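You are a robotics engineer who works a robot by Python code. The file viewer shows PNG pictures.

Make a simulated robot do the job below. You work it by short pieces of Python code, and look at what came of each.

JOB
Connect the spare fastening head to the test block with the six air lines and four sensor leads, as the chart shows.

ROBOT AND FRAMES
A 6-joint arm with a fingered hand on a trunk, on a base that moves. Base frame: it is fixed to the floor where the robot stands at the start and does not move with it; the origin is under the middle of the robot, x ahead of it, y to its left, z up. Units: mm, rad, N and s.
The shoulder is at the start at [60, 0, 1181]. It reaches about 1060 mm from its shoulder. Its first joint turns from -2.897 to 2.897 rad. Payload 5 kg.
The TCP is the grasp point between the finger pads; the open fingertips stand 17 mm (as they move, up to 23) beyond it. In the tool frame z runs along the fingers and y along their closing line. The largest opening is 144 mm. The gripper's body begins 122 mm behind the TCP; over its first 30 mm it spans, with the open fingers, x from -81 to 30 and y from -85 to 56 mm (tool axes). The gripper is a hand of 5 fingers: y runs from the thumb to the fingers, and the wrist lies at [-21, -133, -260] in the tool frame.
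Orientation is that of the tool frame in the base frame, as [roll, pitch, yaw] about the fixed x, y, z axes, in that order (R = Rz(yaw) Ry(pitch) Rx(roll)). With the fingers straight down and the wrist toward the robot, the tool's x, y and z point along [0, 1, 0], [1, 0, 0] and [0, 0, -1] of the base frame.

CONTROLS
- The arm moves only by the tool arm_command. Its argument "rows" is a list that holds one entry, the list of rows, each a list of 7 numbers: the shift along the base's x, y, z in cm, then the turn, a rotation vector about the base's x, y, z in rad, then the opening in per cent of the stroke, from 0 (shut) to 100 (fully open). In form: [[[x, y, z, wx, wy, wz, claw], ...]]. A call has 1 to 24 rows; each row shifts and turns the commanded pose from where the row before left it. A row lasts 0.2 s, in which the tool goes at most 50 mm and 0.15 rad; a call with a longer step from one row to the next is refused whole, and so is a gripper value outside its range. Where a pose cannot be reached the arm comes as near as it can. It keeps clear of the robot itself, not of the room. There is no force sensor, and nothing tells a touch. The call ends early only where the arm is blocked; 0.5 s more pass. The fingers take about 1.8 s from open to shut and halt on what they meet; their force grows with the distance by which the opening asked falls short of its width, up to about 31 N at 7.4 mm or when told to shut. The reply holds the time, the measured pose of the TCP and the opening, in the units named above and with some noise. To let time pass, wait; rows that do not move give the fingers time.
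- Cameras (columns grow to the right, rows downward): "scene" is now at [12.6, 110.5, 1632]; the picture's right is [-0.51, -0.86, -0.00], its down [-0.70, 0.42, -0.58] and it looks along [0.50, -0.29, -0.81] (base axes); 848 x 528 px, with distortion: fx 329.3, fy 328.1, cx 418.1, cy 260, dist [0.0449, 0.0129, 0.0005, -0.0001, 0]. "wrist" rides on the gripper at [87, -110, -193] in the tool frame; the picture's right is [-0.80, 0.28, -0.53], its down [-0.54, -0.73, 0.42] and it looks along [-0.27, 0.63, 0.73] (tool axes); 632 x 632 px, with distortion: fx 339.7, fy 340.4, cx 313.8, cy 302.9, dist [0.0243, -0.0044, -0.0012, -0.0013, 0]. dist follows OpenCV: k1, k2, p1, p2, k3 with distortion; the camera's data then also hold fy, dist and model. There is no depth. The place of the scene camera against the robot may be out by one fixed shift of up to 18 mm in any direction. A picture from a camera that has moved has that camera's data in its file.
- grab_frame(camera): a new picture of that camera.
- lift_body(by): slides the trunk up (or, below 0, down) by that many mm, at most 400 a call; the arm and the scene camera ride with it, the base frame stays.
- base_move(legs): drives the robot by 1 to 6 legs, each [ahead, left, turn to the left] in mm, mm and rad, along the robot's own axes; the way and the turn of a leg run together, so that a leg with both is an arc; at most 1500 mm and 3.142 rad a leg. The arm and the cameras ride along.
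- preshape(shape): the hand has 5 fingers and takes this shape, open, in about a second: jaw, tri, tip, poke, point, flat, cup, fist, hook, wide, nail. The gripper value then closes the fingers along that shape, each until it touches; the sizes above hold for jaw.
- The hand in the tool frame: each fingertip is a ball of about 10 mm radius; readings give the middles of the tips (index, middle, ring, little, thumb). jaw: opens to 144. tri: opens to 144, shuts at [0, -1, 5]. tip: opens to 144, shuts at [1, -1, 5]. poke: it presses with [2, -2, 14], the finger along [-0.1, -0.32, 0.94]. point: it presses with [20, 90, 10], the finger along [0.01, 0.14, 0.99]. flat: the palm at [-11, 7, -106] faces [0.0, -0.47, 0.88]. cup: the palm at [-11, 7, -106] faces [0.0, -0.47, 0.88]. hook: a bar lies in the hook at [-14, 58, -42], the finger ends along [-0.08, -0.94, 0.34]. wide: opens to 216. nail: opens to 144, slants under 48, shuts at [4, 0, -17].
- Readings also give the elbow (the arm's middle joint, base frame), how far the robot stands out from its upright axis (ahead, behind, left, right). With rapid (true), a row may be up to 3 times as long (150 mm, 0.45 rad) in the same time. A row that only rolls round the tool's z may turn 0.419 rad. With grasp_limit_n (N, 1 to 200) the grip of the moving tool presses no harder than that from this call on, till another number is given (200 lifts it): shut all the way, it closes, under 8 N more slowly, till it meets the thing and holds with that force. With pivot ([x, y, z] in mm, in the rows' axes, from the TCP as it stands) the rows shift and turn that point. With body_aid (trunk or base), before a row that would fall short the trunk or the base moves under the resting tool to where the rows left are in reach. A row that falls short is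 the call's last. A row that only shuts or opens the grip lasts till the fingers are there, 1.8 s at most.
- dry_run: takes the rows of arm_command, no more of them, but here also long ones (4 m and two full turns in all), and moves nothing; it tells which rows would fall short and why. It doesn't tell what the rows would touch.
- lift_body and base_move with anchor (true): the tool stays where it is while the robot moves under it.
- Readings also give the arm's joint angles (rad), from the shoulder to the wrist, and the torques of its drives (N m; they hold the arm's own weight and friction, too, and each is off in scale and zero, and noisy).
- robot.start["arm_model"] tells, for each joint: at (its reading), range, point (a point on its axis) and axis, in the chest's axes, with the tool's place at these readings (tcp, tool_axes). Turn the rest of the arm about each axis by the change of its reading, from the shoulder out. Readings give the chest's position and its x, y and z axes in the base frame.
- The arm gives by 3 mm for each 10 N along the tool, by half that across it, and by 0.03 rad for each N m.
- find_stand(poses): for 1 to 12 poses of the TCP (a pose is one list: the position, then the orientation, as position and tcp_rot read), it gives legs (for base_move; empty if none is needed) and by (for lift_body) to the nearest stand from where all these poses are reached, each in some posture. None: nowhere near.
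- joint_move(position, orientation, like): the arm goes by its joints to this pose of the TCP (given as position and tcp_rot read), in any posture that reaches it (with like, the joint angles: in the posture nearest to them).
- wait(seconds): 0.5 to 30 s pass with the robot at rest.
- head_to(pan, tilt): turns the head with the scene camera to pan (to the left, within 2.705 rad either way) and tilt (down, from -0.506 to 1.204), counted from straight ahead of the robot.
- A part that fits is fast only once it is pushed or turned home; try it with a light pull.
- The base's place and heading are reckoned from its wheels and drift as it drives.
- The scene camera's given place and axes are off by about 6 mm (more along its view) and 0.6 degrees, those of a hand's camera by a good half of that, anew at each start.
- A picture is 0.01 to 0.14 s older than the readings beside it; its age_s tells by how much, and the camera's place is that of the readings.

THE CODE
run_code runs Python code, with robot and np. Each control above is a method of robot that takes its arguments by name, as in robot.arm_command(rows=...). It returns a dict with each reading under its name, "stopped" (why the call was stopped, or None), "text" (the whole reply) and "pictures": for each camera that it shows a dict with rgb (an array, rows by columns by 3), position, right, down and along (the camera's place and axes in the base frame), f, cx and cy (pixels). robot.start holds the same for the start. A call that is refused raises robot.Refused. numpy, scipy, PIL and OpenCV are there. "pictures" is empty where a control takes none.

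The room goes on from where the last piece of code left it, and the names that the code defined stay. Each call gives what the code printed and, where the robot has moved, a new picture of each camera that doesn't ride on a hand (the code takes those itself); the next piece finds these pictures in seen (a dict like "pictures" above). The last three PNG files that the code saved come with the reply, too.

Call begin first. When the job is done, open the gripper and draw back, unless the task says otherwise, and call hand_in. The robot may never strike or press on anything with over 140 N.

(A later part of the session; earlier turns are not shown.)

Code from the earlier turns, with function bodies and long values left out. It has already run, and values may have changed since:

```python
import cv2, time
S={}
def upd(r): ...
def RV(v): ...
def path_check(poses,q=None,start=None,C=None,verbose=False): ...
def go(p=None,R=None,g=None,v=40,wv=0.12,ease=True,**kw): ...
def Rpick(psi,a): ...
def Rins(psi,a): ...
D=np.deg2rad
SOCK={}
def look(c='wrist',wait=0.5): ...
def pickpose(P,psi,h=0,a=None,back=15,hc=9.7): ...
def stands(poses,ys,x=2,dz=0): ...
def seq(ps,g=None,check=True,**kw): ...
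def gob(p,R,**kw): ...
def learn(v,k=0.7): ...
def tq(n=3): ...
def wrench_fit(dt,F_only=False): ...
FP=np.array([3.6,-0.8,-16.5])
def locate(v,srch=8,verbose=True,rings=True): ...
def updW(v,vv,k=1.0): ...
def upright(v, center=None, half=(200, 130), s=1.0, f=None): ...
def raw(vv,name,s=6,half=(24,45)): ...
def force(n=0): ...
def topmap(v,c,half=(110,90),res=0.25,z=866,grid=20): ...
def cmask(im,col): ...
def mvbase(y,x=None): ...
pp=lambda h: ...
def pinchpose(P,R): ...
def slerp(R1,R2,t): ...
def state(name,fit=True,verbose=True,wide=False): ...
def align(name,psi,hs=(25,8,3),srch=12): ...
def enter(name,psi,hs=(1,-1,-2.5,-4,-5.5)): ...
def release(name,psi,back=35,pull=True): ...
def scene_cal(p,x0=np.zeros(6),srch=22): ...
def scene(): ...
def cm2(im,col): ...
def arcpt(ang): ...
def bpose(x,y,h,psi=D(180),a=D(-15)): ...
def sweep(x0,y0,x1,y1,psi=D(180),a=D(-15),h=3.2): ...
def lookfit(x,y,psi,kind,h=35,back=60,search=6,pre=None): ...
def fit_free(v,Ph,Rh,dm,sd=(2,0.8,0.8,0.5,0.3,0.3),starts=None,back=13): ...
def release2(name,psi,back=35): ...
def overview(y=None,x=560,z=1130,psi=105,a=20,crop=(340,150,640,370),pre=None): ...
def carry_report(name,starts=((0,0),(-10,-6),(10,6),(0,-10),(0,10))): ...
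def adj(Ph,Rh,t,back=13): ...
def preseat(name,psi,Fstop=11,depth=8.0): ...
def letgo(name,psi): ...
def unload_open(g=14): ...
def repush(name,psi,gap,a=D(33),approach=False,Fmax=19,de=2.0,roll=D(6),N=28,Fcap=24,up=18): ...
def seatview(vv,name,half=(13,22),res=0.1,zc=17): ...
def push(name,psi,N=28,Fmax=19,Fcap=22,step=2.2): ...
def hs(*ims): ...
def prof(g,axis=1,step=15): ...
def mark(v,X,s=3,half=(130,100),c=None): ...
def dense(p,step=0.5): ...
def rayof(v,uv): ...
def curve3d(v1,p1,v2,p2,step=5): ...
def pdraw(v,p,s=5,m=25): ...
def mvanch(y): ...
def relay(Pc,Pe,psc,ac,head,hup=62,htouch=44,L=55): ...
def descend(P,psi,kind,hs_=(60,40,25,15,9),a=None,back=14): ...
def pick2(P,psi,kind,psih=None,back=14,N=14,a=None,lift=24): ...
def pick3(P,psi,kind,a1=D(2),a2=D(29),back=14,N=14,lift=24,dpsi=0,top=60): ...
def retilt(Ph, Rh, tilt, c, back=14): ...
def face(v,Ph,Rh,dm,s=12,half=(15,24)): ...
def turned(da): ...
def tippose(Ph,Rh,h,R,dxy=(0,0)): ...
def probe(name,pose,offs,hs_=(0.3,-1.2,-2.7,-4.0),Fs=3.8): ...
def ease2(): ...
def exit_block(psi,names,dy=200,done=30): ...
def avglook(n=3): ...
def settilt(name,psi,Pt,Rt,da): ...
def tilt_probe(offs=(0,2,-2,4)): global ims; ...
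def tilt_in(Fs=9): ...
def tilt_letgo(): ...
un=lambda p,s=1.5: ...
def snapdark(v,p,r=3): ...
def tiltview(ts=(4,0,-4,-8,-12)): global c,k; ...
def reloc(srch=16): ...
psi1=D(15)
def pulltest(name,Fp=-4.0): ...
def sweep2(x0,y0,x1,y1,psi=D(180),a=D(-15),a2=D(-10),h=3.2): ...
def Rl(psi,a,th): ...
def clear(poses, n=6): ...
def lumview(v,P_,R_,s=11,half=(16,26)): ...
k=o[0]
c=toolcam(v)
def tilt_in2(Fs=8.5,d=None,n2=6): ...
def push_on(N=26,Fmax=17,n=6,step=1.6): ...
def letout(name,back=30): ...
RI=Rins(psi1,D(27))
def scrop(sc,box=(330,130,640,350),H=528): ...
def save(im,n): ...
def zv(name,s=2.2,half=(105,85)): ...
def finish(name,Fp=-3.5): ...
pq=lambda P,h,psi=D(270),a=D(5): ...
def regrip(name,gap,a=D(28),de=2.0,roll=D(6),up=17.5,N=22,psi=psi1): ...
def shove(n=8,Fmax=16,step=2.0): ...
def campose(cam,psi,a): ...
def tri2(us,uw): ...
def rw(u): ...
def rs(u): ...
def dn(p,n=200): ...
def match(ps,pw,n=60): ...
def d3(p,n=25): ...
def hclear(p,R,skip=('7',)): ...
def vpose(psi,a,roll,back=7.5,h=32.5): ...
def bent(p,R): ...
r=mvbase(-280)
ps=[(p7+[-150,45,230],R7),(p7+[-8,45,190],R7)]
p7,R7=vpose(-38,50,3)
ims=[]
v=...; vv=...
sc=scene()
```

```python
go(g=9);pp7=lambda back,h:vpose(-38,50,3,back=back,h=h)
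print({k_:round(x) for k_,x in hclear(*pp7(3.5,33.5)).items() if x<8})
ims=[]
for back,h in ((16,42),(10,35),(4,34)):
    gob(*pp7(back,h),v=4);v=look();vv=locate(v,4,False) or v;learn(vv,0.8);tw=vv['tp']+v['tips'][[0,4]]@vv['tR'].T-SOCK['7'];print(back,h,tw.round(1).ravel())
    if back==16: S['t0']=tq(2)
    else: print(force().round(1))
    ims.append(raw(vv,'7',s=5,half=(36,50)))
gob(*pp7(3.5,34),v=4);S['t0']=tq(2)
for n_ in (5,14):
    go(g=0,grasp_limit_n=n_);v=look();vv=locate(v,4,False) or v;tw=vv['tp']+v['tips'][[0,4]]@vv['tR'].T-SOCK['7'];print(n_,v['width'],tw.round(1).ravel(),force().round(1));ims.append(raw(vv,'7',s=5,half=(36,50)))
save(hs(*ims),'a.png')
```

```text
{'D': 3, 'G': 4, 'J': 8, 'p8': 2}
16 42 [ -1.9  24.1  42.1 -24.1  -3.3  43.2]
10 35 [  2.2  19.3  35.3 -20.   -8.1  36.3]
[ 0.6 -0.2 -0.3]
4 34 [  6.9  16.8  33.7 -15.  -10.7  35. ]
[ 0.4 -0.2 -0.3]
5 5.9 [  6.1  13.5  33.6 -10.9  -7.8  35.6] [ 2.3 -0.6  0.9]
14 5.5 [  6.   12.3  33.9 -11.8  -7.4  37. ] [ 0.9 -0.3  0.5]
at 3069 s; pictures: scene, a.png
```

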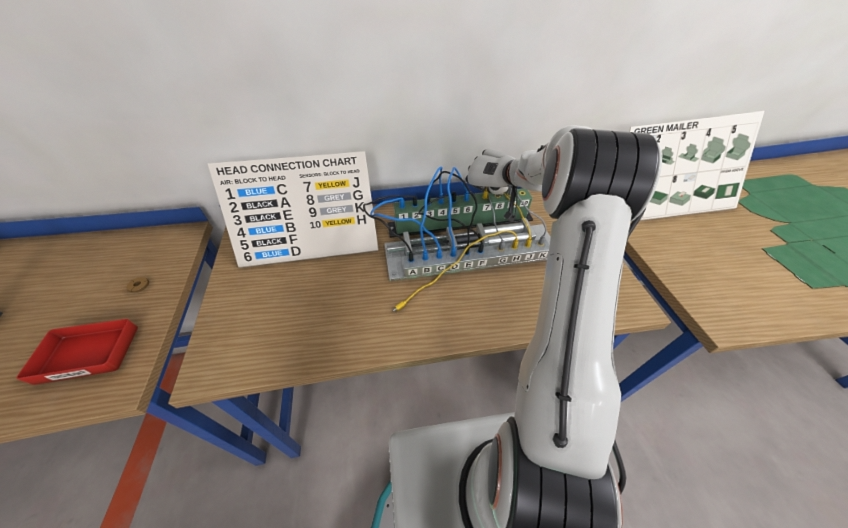

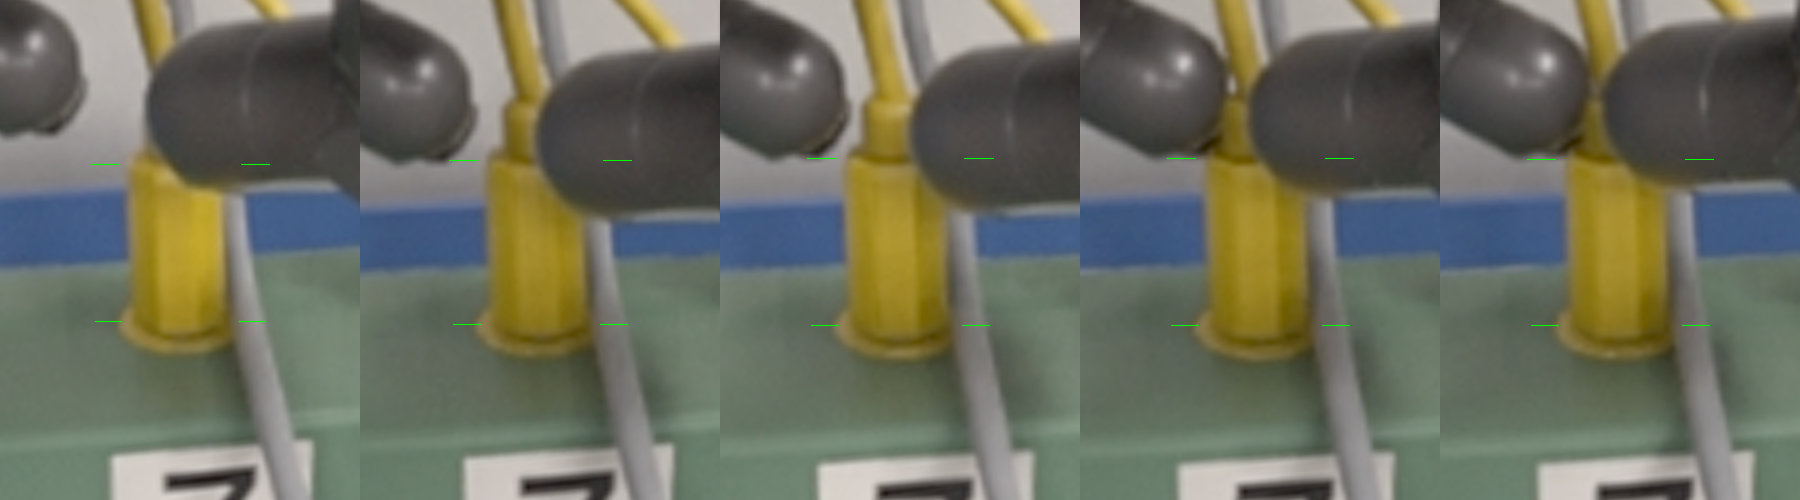

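```python
def foot(name='7'):
    v=avglook();vv=locate(v,4,False) or v;return seatview(vv,name,half=(11,20),res=0.08,zc=12)
i0=foot();h=34;ims=[]
for i in range(9):
    h-=1.8;gob(*pp7(3.5,h),v=3);v=look();vv=locate(v,4,False) or v;tw=vv['tp']+v['tips'][[0,4]]@vv['tR'].T-SOCK['7'];F=force();print(round(h,1),v['width'],tw.round(1).ravel(),F.round(1))
    if F[2]>14.5 or tw[:,2].min()<25: break
i1=foot();save(hs(i0,i1,raw(vv,'7',s=5,half=(36,50))),'a.png')
```

```text
32.2 5.3 [  5.7  12.2  34.1 -10.6  -9.   36.4] [ 0.7 -0.8  3.4]
30.4 5.2 [  6.3  12.6  33.6 -10.9  -7.7  36.8] [ 0.5 -1.2  6.6]
28.6 5.6 [ 5.6 14.  32.9 -9.5 -8.7 35.8] [ 1.9 -1.1  9.3]
26.8 5.8 [ 5.8 13.7 32.8 -9.3 -9.  35.7] [-1.  -1.2 10.8]
25.0 5.9 [ 5.5 13.7 32.7 -9.5 -9.  35.6] [ 0.6 -1.6 12. ]
23.2 7.1 [  6.2  13.1  33.4 -10.5  -9.   34.5] [ 0.1 -1.  13. ]
21.4 6.8 [  5.8  13.5  30.  -11.1  -9.6  28.8] [ 3.3 -0.3  9.8]
19.6 6.4 [  5.7  13.6  30.2 -11.3  -9.5  28.9] [ 5.6 -1.3 11.9]
17.8 7.1 [  3.9  13.9  28.2 -11.1 -10.1  28.8] [ 3.4 -0.4 13.5]
at 3080 s; pictures: scene, a.png
```

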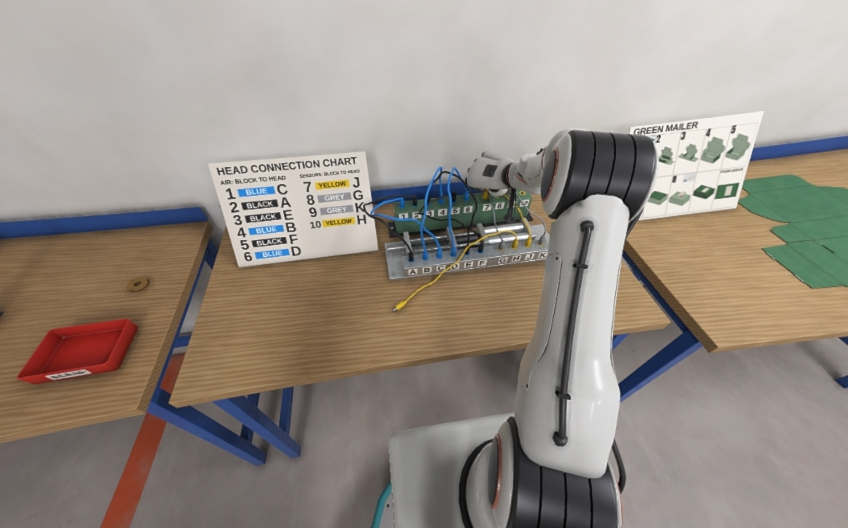

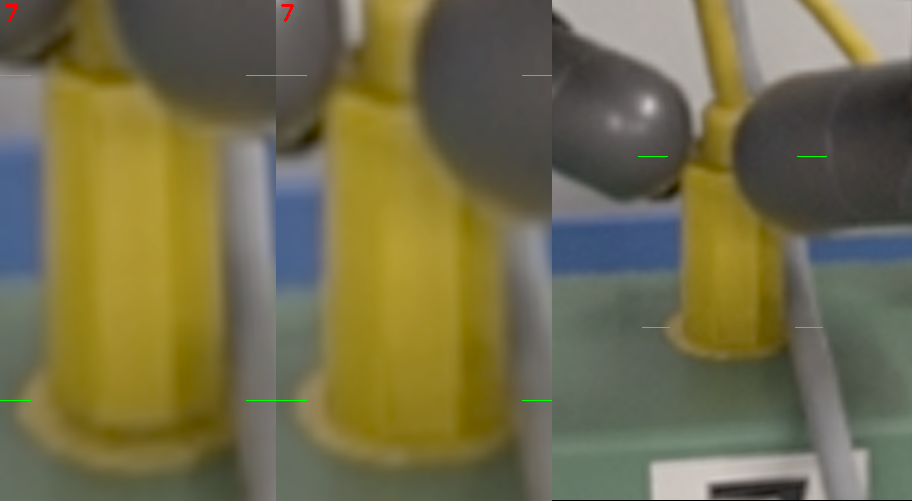

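```python
for i in range(6):
    F=force()[2]
    if F<5: break
    h+=min((F-3.5)/2.6,3);gob(*pp7(3.5,h),v=3);upd(robot.wait(seconds=0.5));print(round(h,1),force().round(1),end=';')
go(g=11,grasp_limit_n=5);gob(*pp7(4,33),v=4);gob(*pp7(11,36),v=4);gob(*pp7(17,43),v=4);go(g=3)
gob(p7+(-8,10,20),R7,v=5);i0=foot();v=avglook();vv=locate(v,4,False);ims=[seatview(vv,n,half=(11,20),res=0.08,zc=12) for n in '5689']
for off in ((-8,25,50),(-8,45,90),(-8,45,190)): gob(p7+off,R7,v=10)
v=look();save(hs(ims[0],ims[1],i0,ims[2],ims[3],upright(v,(800,-480,1000),s=1.3,half=(200,192))[0]),'a.png')
```

```text
20.8 [ 2.4 -0.9  9.5];23.1 [-2.1  1.1  6.9];24.4 [-0.6  1.   6.7];25.6 [0.5 1.7 4.9];
at 3101 s; pictures: scene, a.png
```

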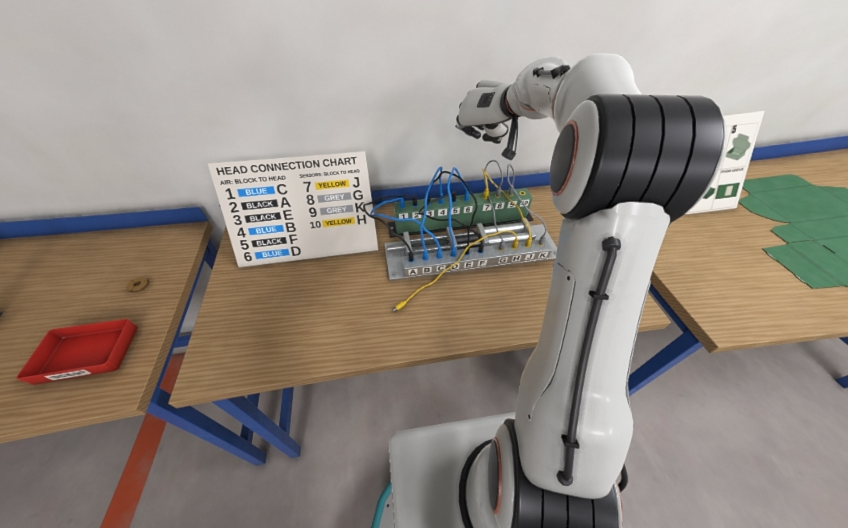

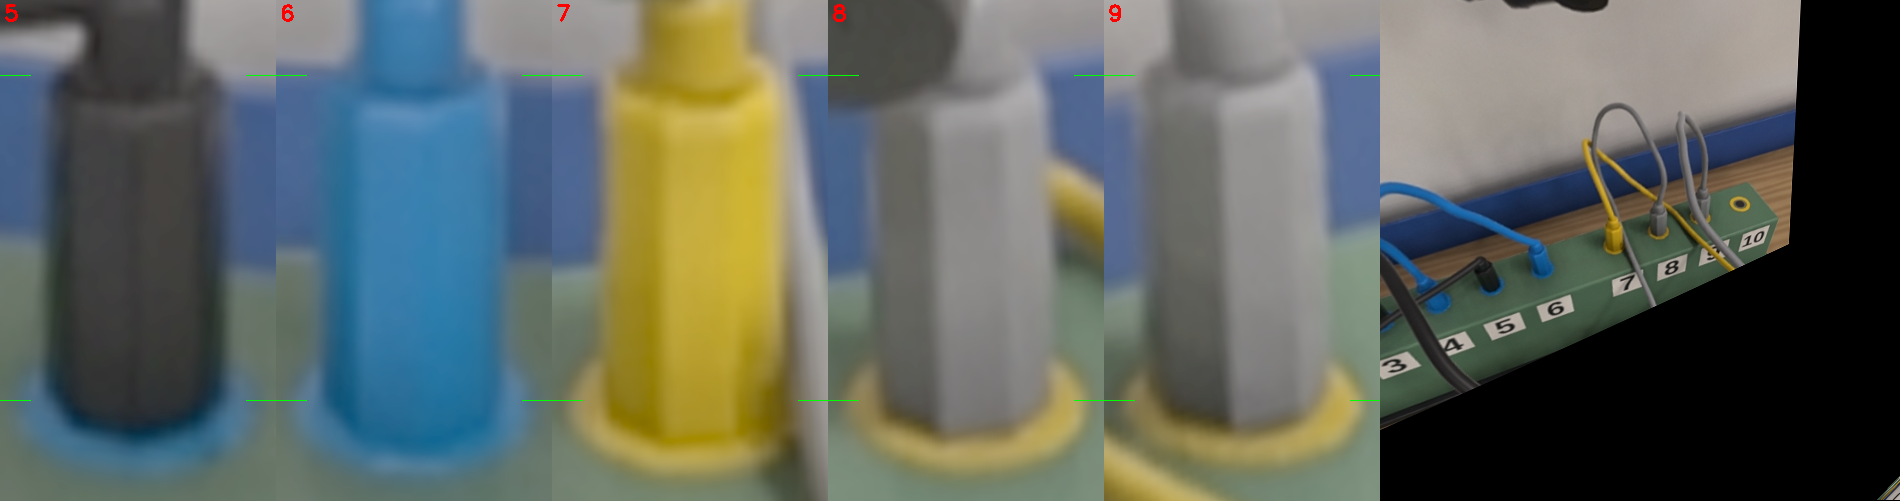

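```python
seq([(p7+[-170,20,240],R7),pinchpose([560,-430,1220],Rins(D(10),D(35)))],v=25)
r=mvbase(-570);print(r['stopped'],S['r']['robot x, y, heading'],S['p'])
seq([pinchpose([700,-760,1150],RI),pinchpose([810,-690,1030],RI)],g=16,v=25);reloc();print(SOCK['9'])
p_,R_=campose(SOCK['9']+[-171,-215,4],15,24);print(p_+R_@FP);gob(p_,R_,v=10);v=look();learn(locate(v,4,False),0.9);gob(p_,R_,v=5)
def level(names,s=12):
    v=avglook();vv=locate(v,5,False) or v;print(vv['position'].round(1));ims=[]
    for n in names:
        d=np.linalg.norm(SOCK[n]-vv['position']);k_=d/300;im,pr=upright(vv,SOCK[n]+[0,0,16],half=(13/k_,26/k_),s=s*k_);im=(255*(im/255.)**0.8).astype(np.uint8).copy()
        for hh in (0,26,34):
            u=int(round(pr([SOCK[n]+[0,0,hh]])[0][1]));cv2.line(im,(0,u),(30,u),(0,255,0),1);cv2.line(im,(im.shape[1]-30,u),(im.shape[1],u),(0,255,0),1)
        cv2.putText(im,n,(4,20),0,0.7,(255,0,0),2);ims.append(im)
    return ims
save(hs(*level(['7','8','9'])),'a.png')
```

```text
[-3.1, -582.7, 0.008]
None [-3.1, -582.7, 0.008] [ 574.9 -721.8 1214.6]
 loc 8 9 10 [-0.7    4.928  0.047 -0.091  0.01  -2.219] res 0.02
[ 843.094 -561.019  960.959]
[ 832.344 -620.028  969.36 ]
[ 666.7 -781.2  962.7]
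at 3119 s; pictures: scene, a.png
```

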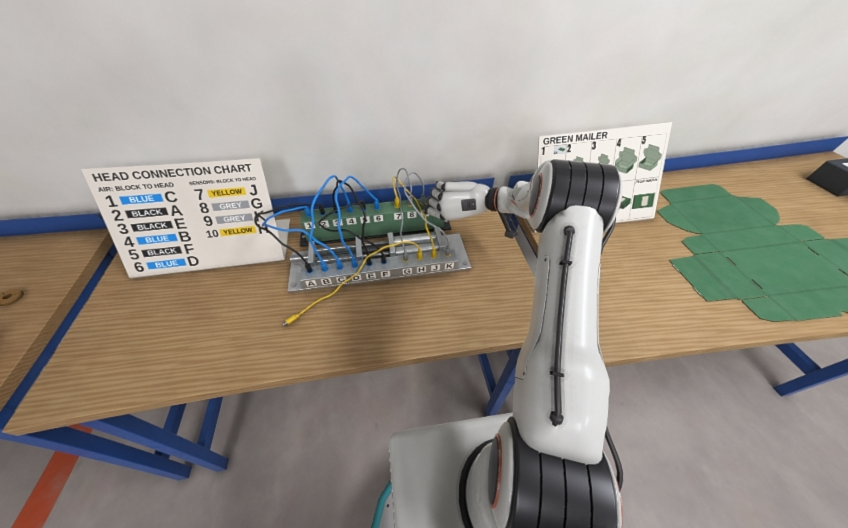

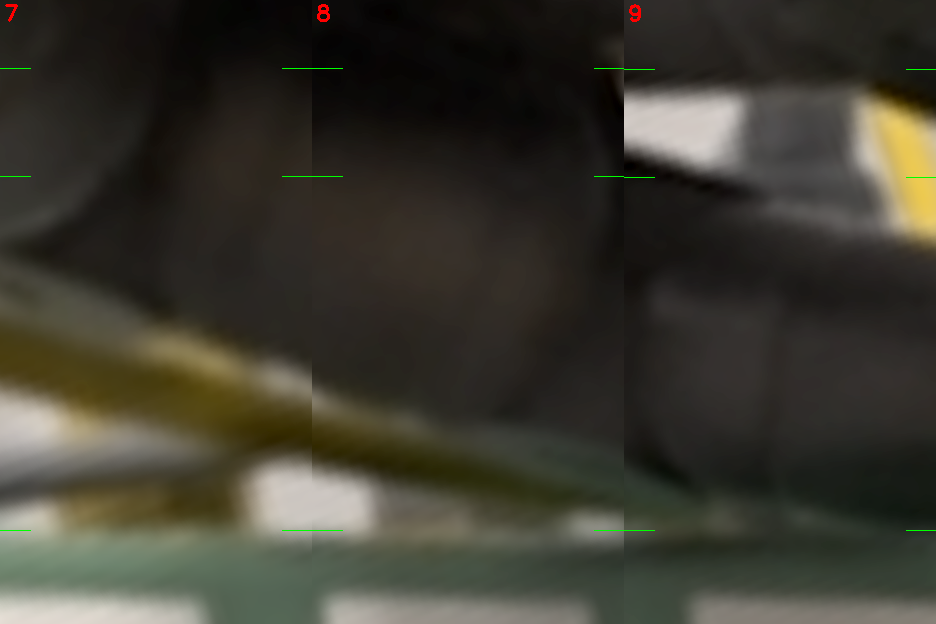

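```python
t_=tq(2);v=look();print((v['tp']+v['tips'][[0,4]]@v['tR'].T).round(1));gob(p_+[0,0,14],R_,v=5);S['t0']=tq(2);print(wrench_fit(t_-S['t0'],True).round(1))
p_,R_=campose(SOCK['9']+[-171,-215,3],15,11);print(p_+R_@FP);gob(p_+[0,0,8],R_,v=6,wv=0.05);gob(p_,R_,v=4)
save(hs(*level(['7','8','9'])),'a.png')
```

```text
[[ 826.4 -596.5  969.1]
 [ 837.3 -640.7  970.1]]
[1.5 0.  2.4]
[ 826.556 -621.579 1012.149]
[ 667.1 -780.9  960. ]
at 3127 s; pictures: scene, a.png
```

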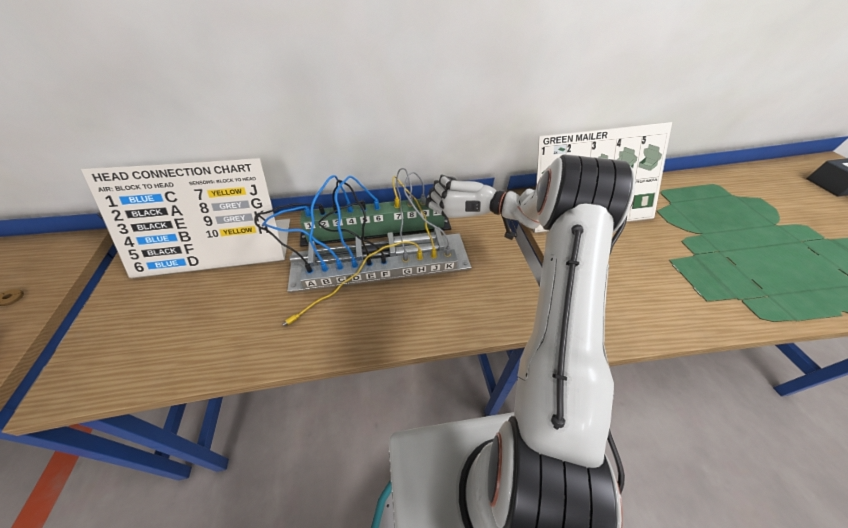

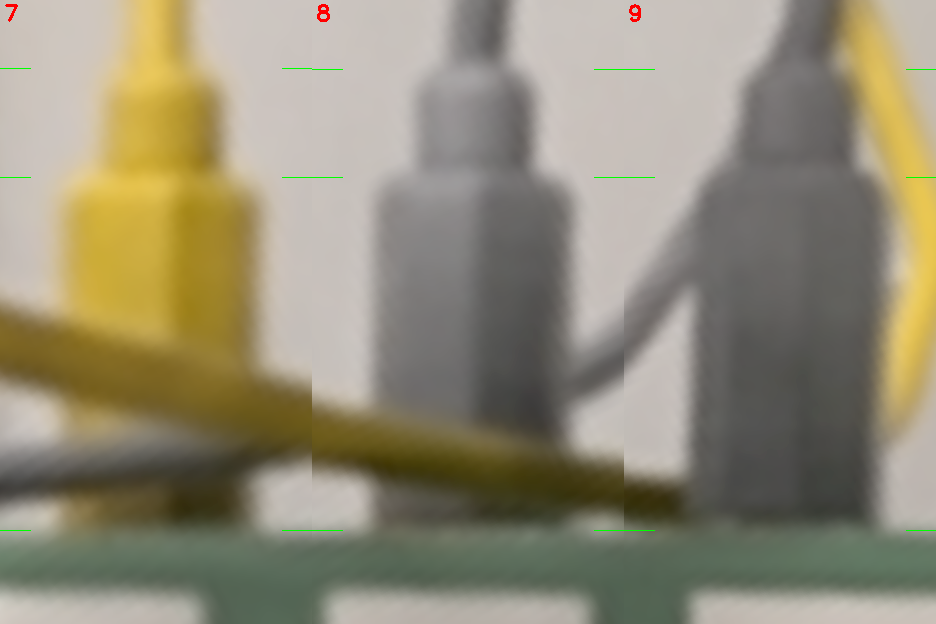

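```python
e=np.array([np.cos(psi1),np.sin(psi1),0]);R0=RV(e*D(6))@Rins(psi1,D(28));g9=lambda back,dy=0,dz=0:(SOCK['9']+[0,dy,19+dz]-(2+back)*e-R0@(FP+[0.6,-1.5,0]),R0)
for q_ in (g9(30,-60,12),g9(30,-20,4),g9(28),g9(0)): print({k_:round(x) for k_,x in hclear(*q_).items() if x<8 and k_!='p9'})
gob(*g9(30,-60,12),g=16,v=8,wv=0.06);gob(*g9(28,0,1),v=7);v=look();learn(locate(v,4,False),0.9);gob(*g9(10),v=5)
ims=regrip('9',0.5,up=18.5);save(hs(*ims),'a.png')
```

```text
{}
{'J': 2}
{'J': -5}
{'J': 0, 'p8': 6}
6 8.7 [ -5.8  13.9  19.3   1.8 -16.5  19. ] [-0.8  0.6  0.4]
14 7.2 [ -5.2  12.8  18.5   1.3 -16.2  18.8] [-1.   0.5  0.5]
22 5.7 [ -6.1  13.2  17.    1.2 -15.2  19.4] [-0.5  1.4  2.6]
at 3144 s; pictures: scene, a.png
```

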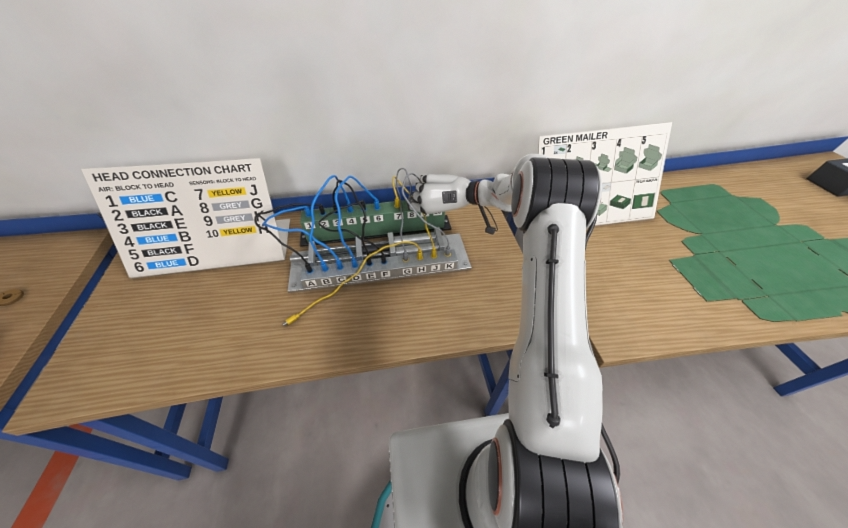

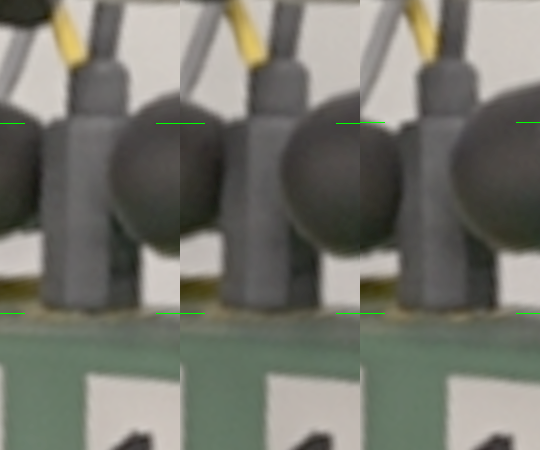

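```python
ims=shove(Fmax=15.5,step=1.7)
def unload_open(Fe=3.5):
    r=S['rp'];F=r['F']
    for i in range(8):
        if F<Fe: break
        r['dz']+=min(max((F-2)/3*0.9,0.6),4);p,R=r['gp'](dz=r['dz']);gob(p+[*r['dxy'],0],R,v=4);upd(robot.wait(seconds=0.5));F=force()[2];print(' unload',round(r['dz'],1),round(F,1),end=';')
    go(g=16,grasp_limit_n=5)
unload_open();gob(*g9(10,0,0),v=5);gob(*g9(28,0,2),v=6);gob(*g9(30,-60,14),v=7);gob(p_+[0,0,6],R_,v=6,wv=0.06);gob(p_+[0,0,1],R_,v=4)
save(hs(*ims),'a.png');save(hs(*level(['7','8','9'])),'w.png')
```

```text
-1.7 [0. 0.] [ 0.4 -0.6 -0.1] [0.6 4.  5.1] 5.7 -1.1
-3.4 [0.  0.5] [ 0.8 -0.5 -0.3] [-1.3  1.5  8.9] 6.3 -1.1
-5.1 [-0.2  0.7] [ 1.1 -0.5 -0.3] [-1.8  2.  10.9] 6.6 -1.1
-6.8 [-0.4  0.9] [ 0.8 -0.8 -0.7] [-1.3  1.4 13.7] 6.6 -1.1
-8.5 [-0.5  1.1] [ 0.8 -0.8 -0.9] [-1.4 -0.4 16. ] 6.7 -1.1
 unload -4.5 8.9; unload -2.4 7.1; unload -0.9 3.4;[ 667.8 -782.8  962.4]
at 3161 s; pictures: scene, a.png, w.png
```

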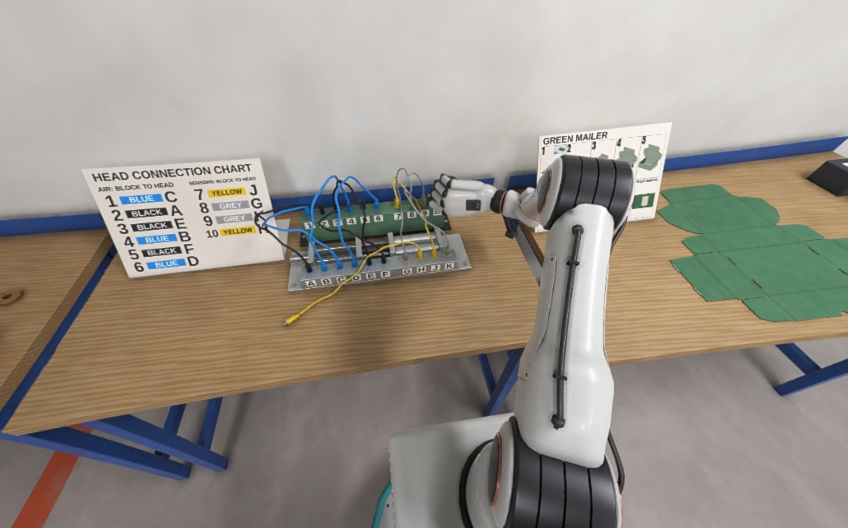

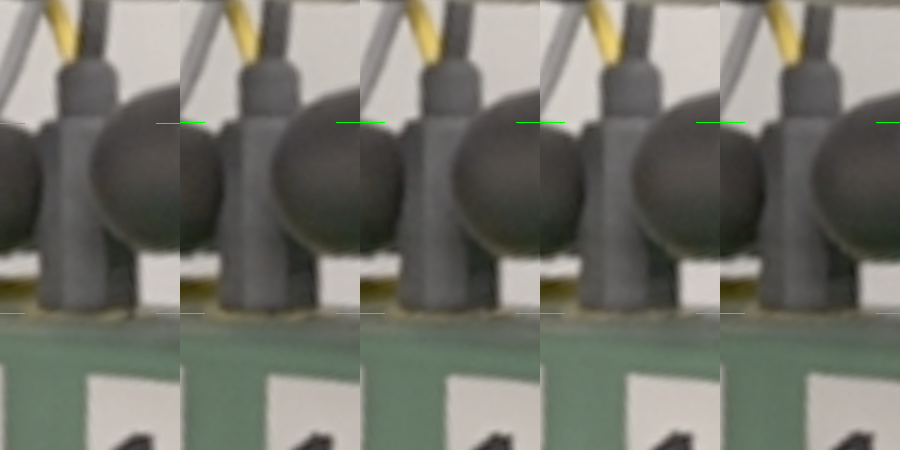

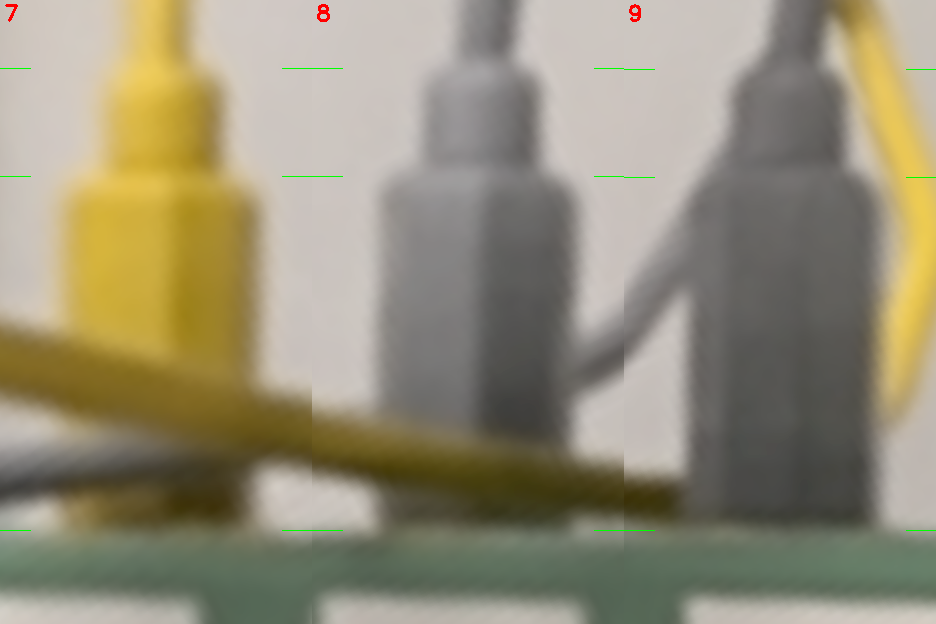

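```python
P=np.array([522,-137,867.3]);ps_=D(125)
pk=[pickpose(P,ps_,40,a=D(17)),pickpose(P,ps_,0,a=D(17)),pickpose(P,ps_,0,a=D(33))]
stands(pk,[-583])
ps=[(p_+[-30,-60,50],R_),pinchpose([600,-760,1130],RI),pinchpose([500,-560,1120],Rl(185,25,35)),pinchpose([500,-300,1040],Rpick(D(140),D(24)))];print(clear(ps),path_check(ps))
seq(ps,v=28);v=look();vv=locate(v,8)
P,psi,im=lookfit(522,-137,D(125),'sen',h=38,back=38,search=12)
save(hs(im,S['lv']['rgb'],topmap(S['lv'],(530,-160),half=(70,60),res=0.25)),'w.png')
```

```text
-583 [(0.63, 30), (0.65, 33), (0.69, 65)] [-0.477  0.78   0.     1.875 -1.092 -0.658  1.634]
[176, 101, 41] {'q': array([-0.212,  0.276,  0.   ,  2.063, -1.814, -0.913,  2.066]), 'margin': np.float64(0.5), 'smin': np.float64(98.1), 'err': np.float64(0.0), 'jump': np.float64(0.14)}
 loc F G [ 0.507  0.136 -0.352  0.568  0.319  1.886] res 0.07
plug [ 518.928 -146.46   867.3  ] 120.0 104
at 3175 s; pictures: scene, w.png
```

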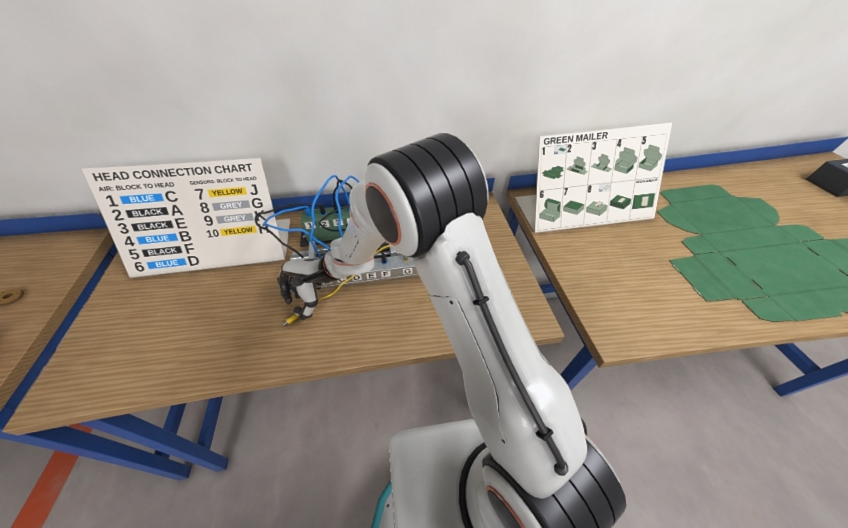

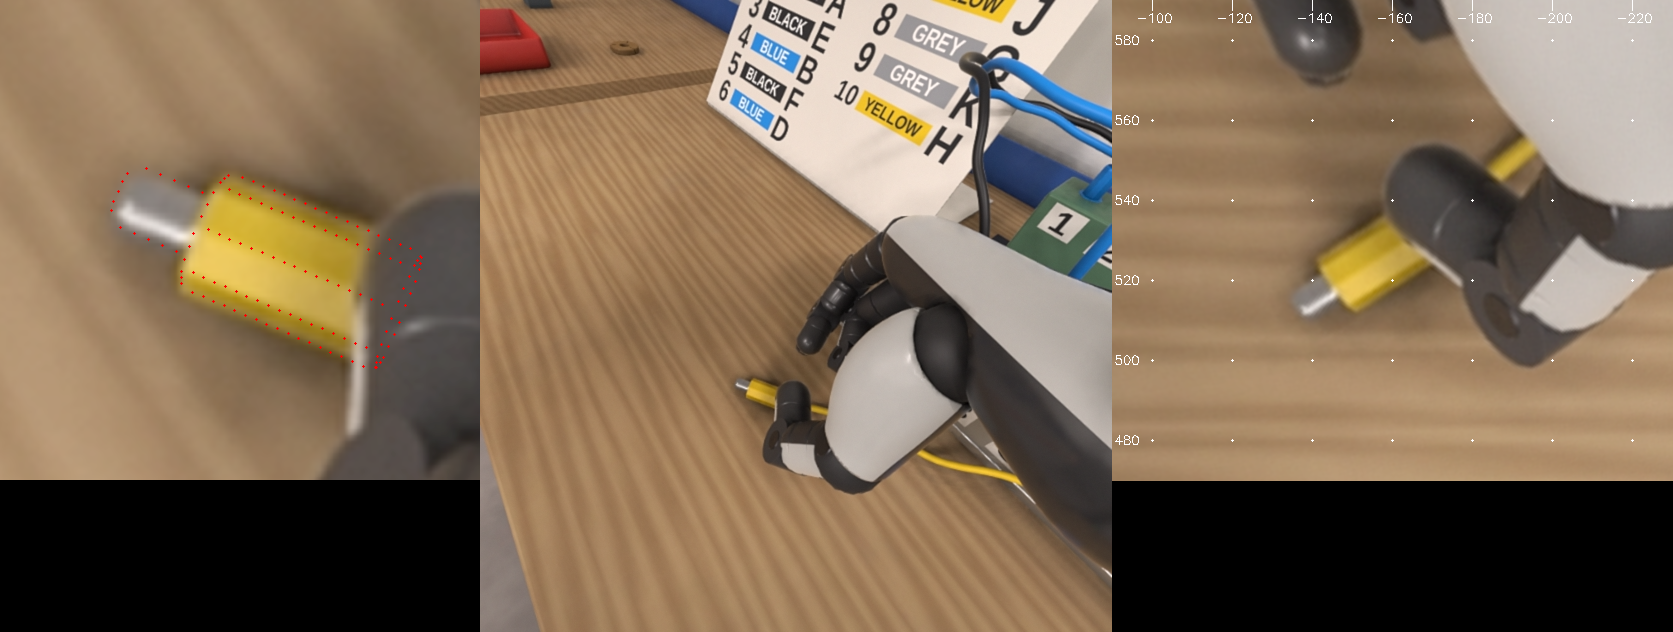

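```python
ok=pick4(P,D(121),'sen',a1=D(20),a2=D(34),back=15,N=16,dpsi=D(3),top=38);print(ok)
```

```text
h 8 [-1.3 -0.6 -0.5] [ 0.1 -0.3 -0. ] [ 518.  -146.2  867.3] 122.5 115
 h 4 [ 0.1 -0.1 -0.6] [ 0.9 -0.  -0.2] [ 518.7 -145.8  867.3] 122.4 116
 h 2 [-1.5  0.4  0. ] [ 0.7 -0.2 -0.5] [ 517.6 -145.1  867.3] 122.3 121
 h 0.7 [-0.9  0.  -0.2] [ 1.5  0.6 -0.7] [ 518.3 -145.8  867.3] 122.4 124
 h -0.6 [-0.4  0.1  0.9] [-0.2  0.7  1.6] [ 518.4 -145.8  867.3] 122.5 124
 h -2 [-0.4  0.3  2.6] [1.6 1.4 3. ] [ 518.1 -145.6  867.3] 123.3 122
 shut 10.5 [  3.4  13.4 -16.7] [  3.6 -16.8 -18.4] [1.5 1.7 1.3]
  a 25 10.0 [-0.  -0.9  2.1] [0.7 0.4 2.1]
  a 29 9.9 [ 0.4 -1.1  2.1] [ 1.4 -0.   1. ]
  a 34 9.1 [-0.  -1.5  2.7] [-0.7  0.1  1.9]
 flat [ 518.346 -146.461  867.3  ] 120.08145341538474 100.96204007927896
 table fit [-0.066  0.664 -0.103  4.108  0.328 -2.233] 119 [14.802  0.274 -4.069] [0.833 0.103 0.544]
 lifted 7.4 [  4.9  13.5 -16. ] [  3.9 -17.3 -18. ] [ 0.318  0.748 -0.615 -0.152 -2.556  0.067] 99
True
at 3193 s; pictures: scene, a.png
```

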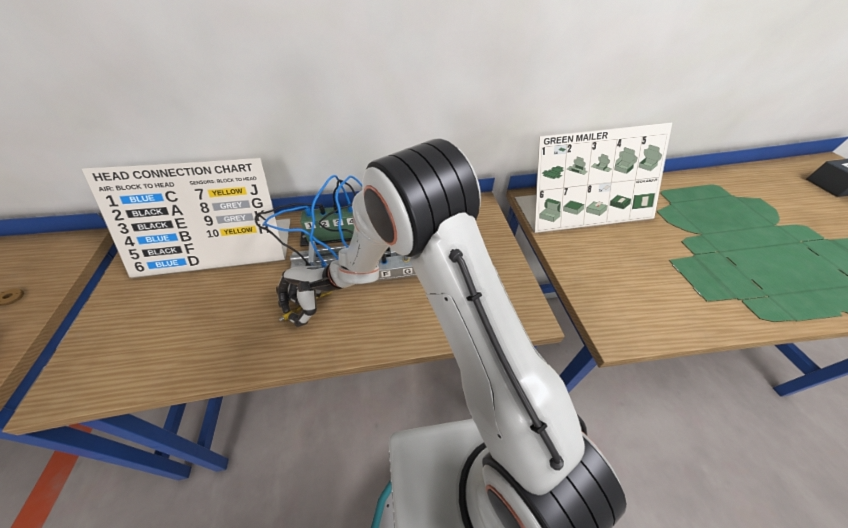

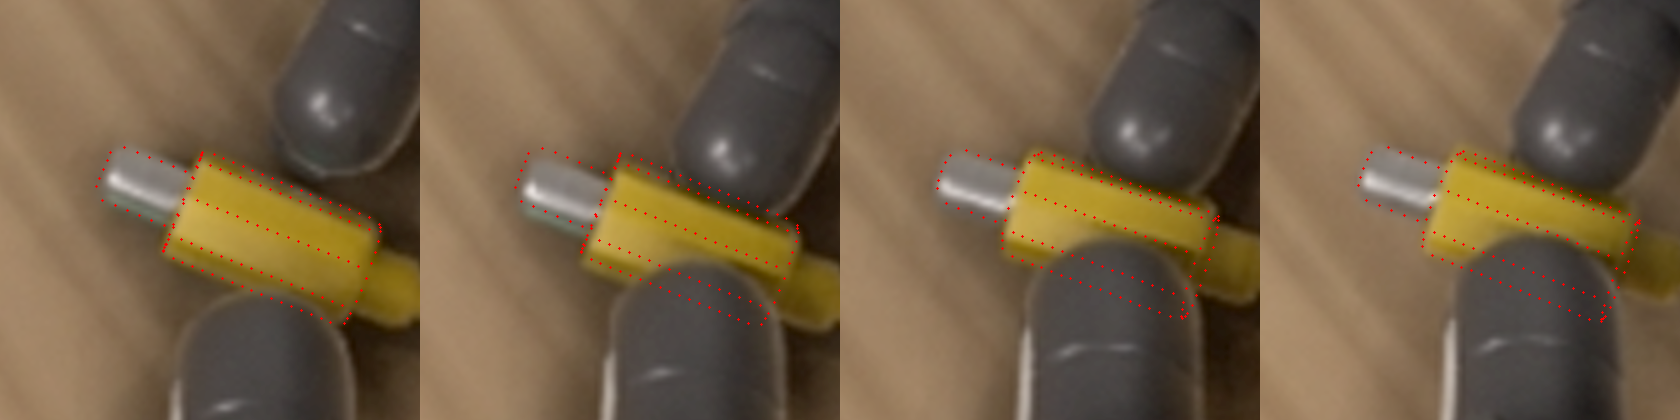

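```python
S['Ph0'],S['Rh0']=S['Ph'],S['Rh']
car=[pinchpose([512,-175,935],Rl(132,33,0)),pinchpose([500,-235,1010],Rl(165,32,10)),pinchpose([505,-325,1105],Rl(190,30,40)),pinchpose([545,-470,1195],RI),pinchpose([610,-610,1205],RI),pinchpose([740,-690,1160],RI),pinchpose([815,-700,1085],RI)]
print(clear(car),path_check(car))
seq(car[:5],v=15,wv=0.08);sc1=scene();v1=look();print(v1['width'],v1['tips'][[0,4]].ravel())
save(hs(scrop(sc1,(340,90,580,290),520),upright(v1,(690,-560,1070),s=1.0,half=(330,260))[0]),'w.png')
```

```text
[30, 30, 76, 127, 156, 188] {'q': array([ 0.484,  0.831,  0.   ,  1.267, -1.389, -1.526,  0.278]), 'margin': np.float64(0.18), 'smin': np.float64(69.9), 'err': np.float64(0.0), 'jump': np.float64(0.17)}
4.9 [  4.9  12.3 -15.5   4.  -16.  -18.4]
at 3207 s; pictures: scene, w.png
```

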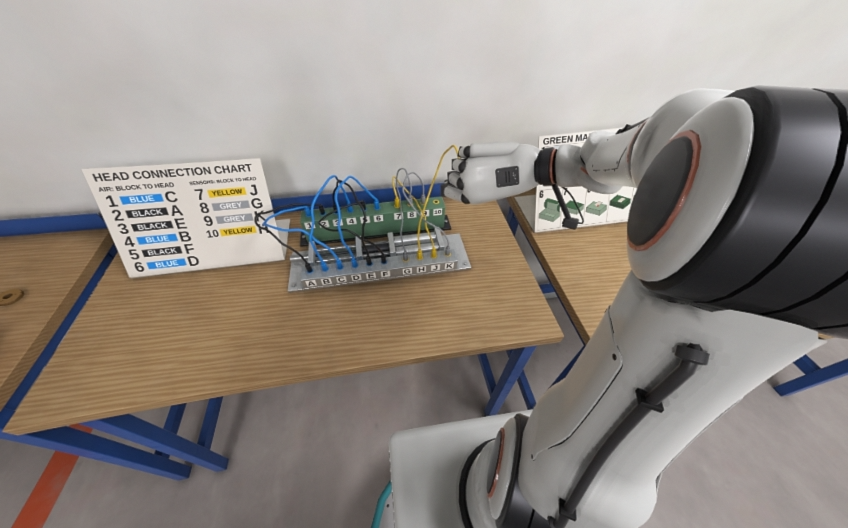

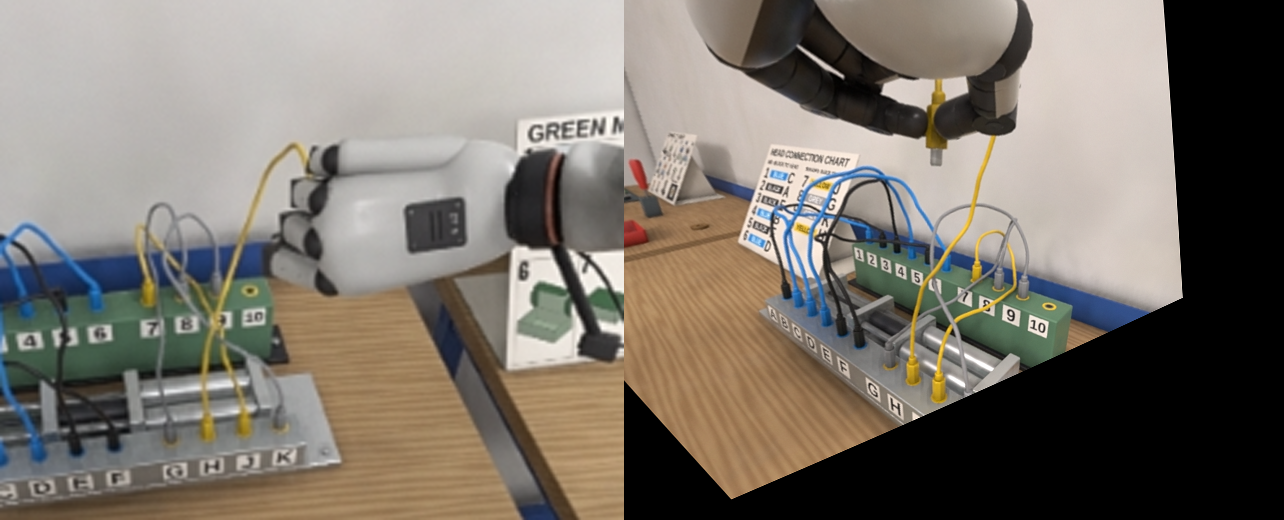

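```python
seq([pinchpose([720,-710,1150],RI),pinchpose([805,-720,1075],RI)],v=12,wv=0.08);v=tiltview(ts=(3,-2,-7,-12));sc=scene()
save(hs(scrop(sc,(360,110,580,290),520),upright(v,(780,-620,1030),s=1.0,half=(330,260))[0]),'w.png')
```

```text
4.9 [  4.9  12.3 -15.5   4.  -16.  -18.4]
(0, 0) [ 0.3 -0.1 -0.7  9.8 -5.8  2.4] 186.0
(-6, 2) [ 0.3 -0.1 -0.7  9.8 -6.1  2.5] 185.9
(-12, 4) [ 0.5  0.  -0.3 10.2 -9.9  5.4] 183.7
(6, -2) [ 0.3 -0.1 -0.9 14.5 -4.3  1.4] 181.8
fit tilt 4.9
3 [15.9 -1.1 -4.7] [0.92  0.053 0.389] 22.9
-2 [16.2 -1.6 -5.7] [0.948 0.012 0.318] 18.5
-7 [16.6 -2.2 -6.7] [ 0.969 -0.03   0.244] 14.1
-12 [17.  -2.8 -7.7] [ 0.983 -0.071  0.168] 9.7
at 3216 s; pictures: scene, a.png, w.png
```

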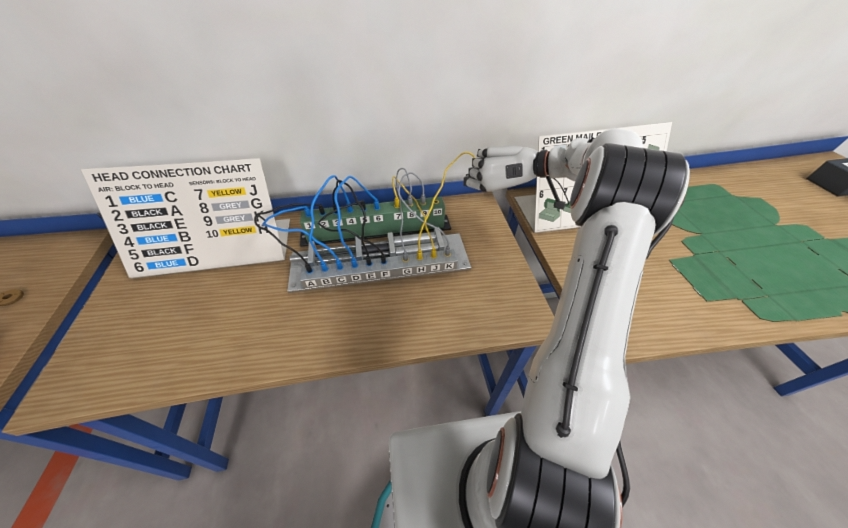

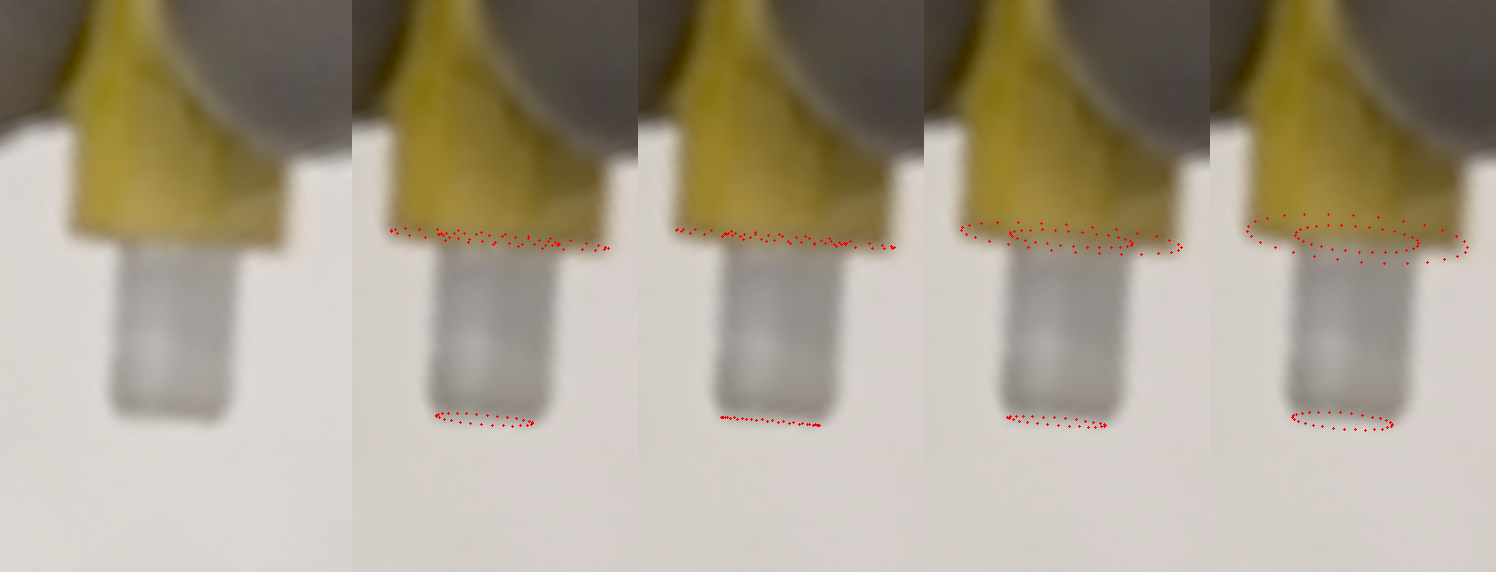

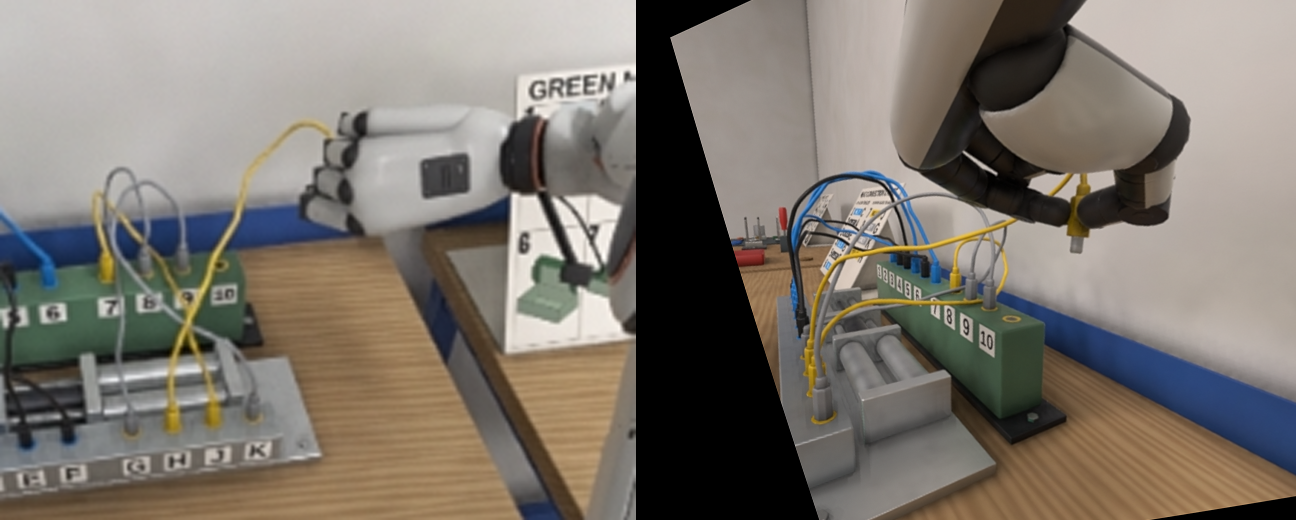

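```python
Pt,Rt=retilt(k[2],k[3],D(0),c);S['Ph'],S['Rh']=Pt,Rt;settilt('10',psi1,Pt,Rt,D(3));tp=S['tl']['tp'];S['t0']=None
seq([tp(0,40,(-8,-85))],v=8);reloc();ims=[upright(look(),s=1.0,half=(280,200))[0]]
for h,d in ((16,(-2,-45)),(12,(0,0))):
    gob(*tp(0,h,d),v=6);ims.append(upright(look(),s=1.0,half=(280,200))[0])
save(hs(*ims),'a.png');sc=scene();save(hs(scrop(sc,(360,120,560,280),520),zv('10',s=3.4,half=(90,76))),'w.png')
```

```text
loc 9 10 [1.49  1.102 0.327 0.567 0.084 1.431] res 0.05
at 3226 s; pictures: scene, a.png, w.png
```

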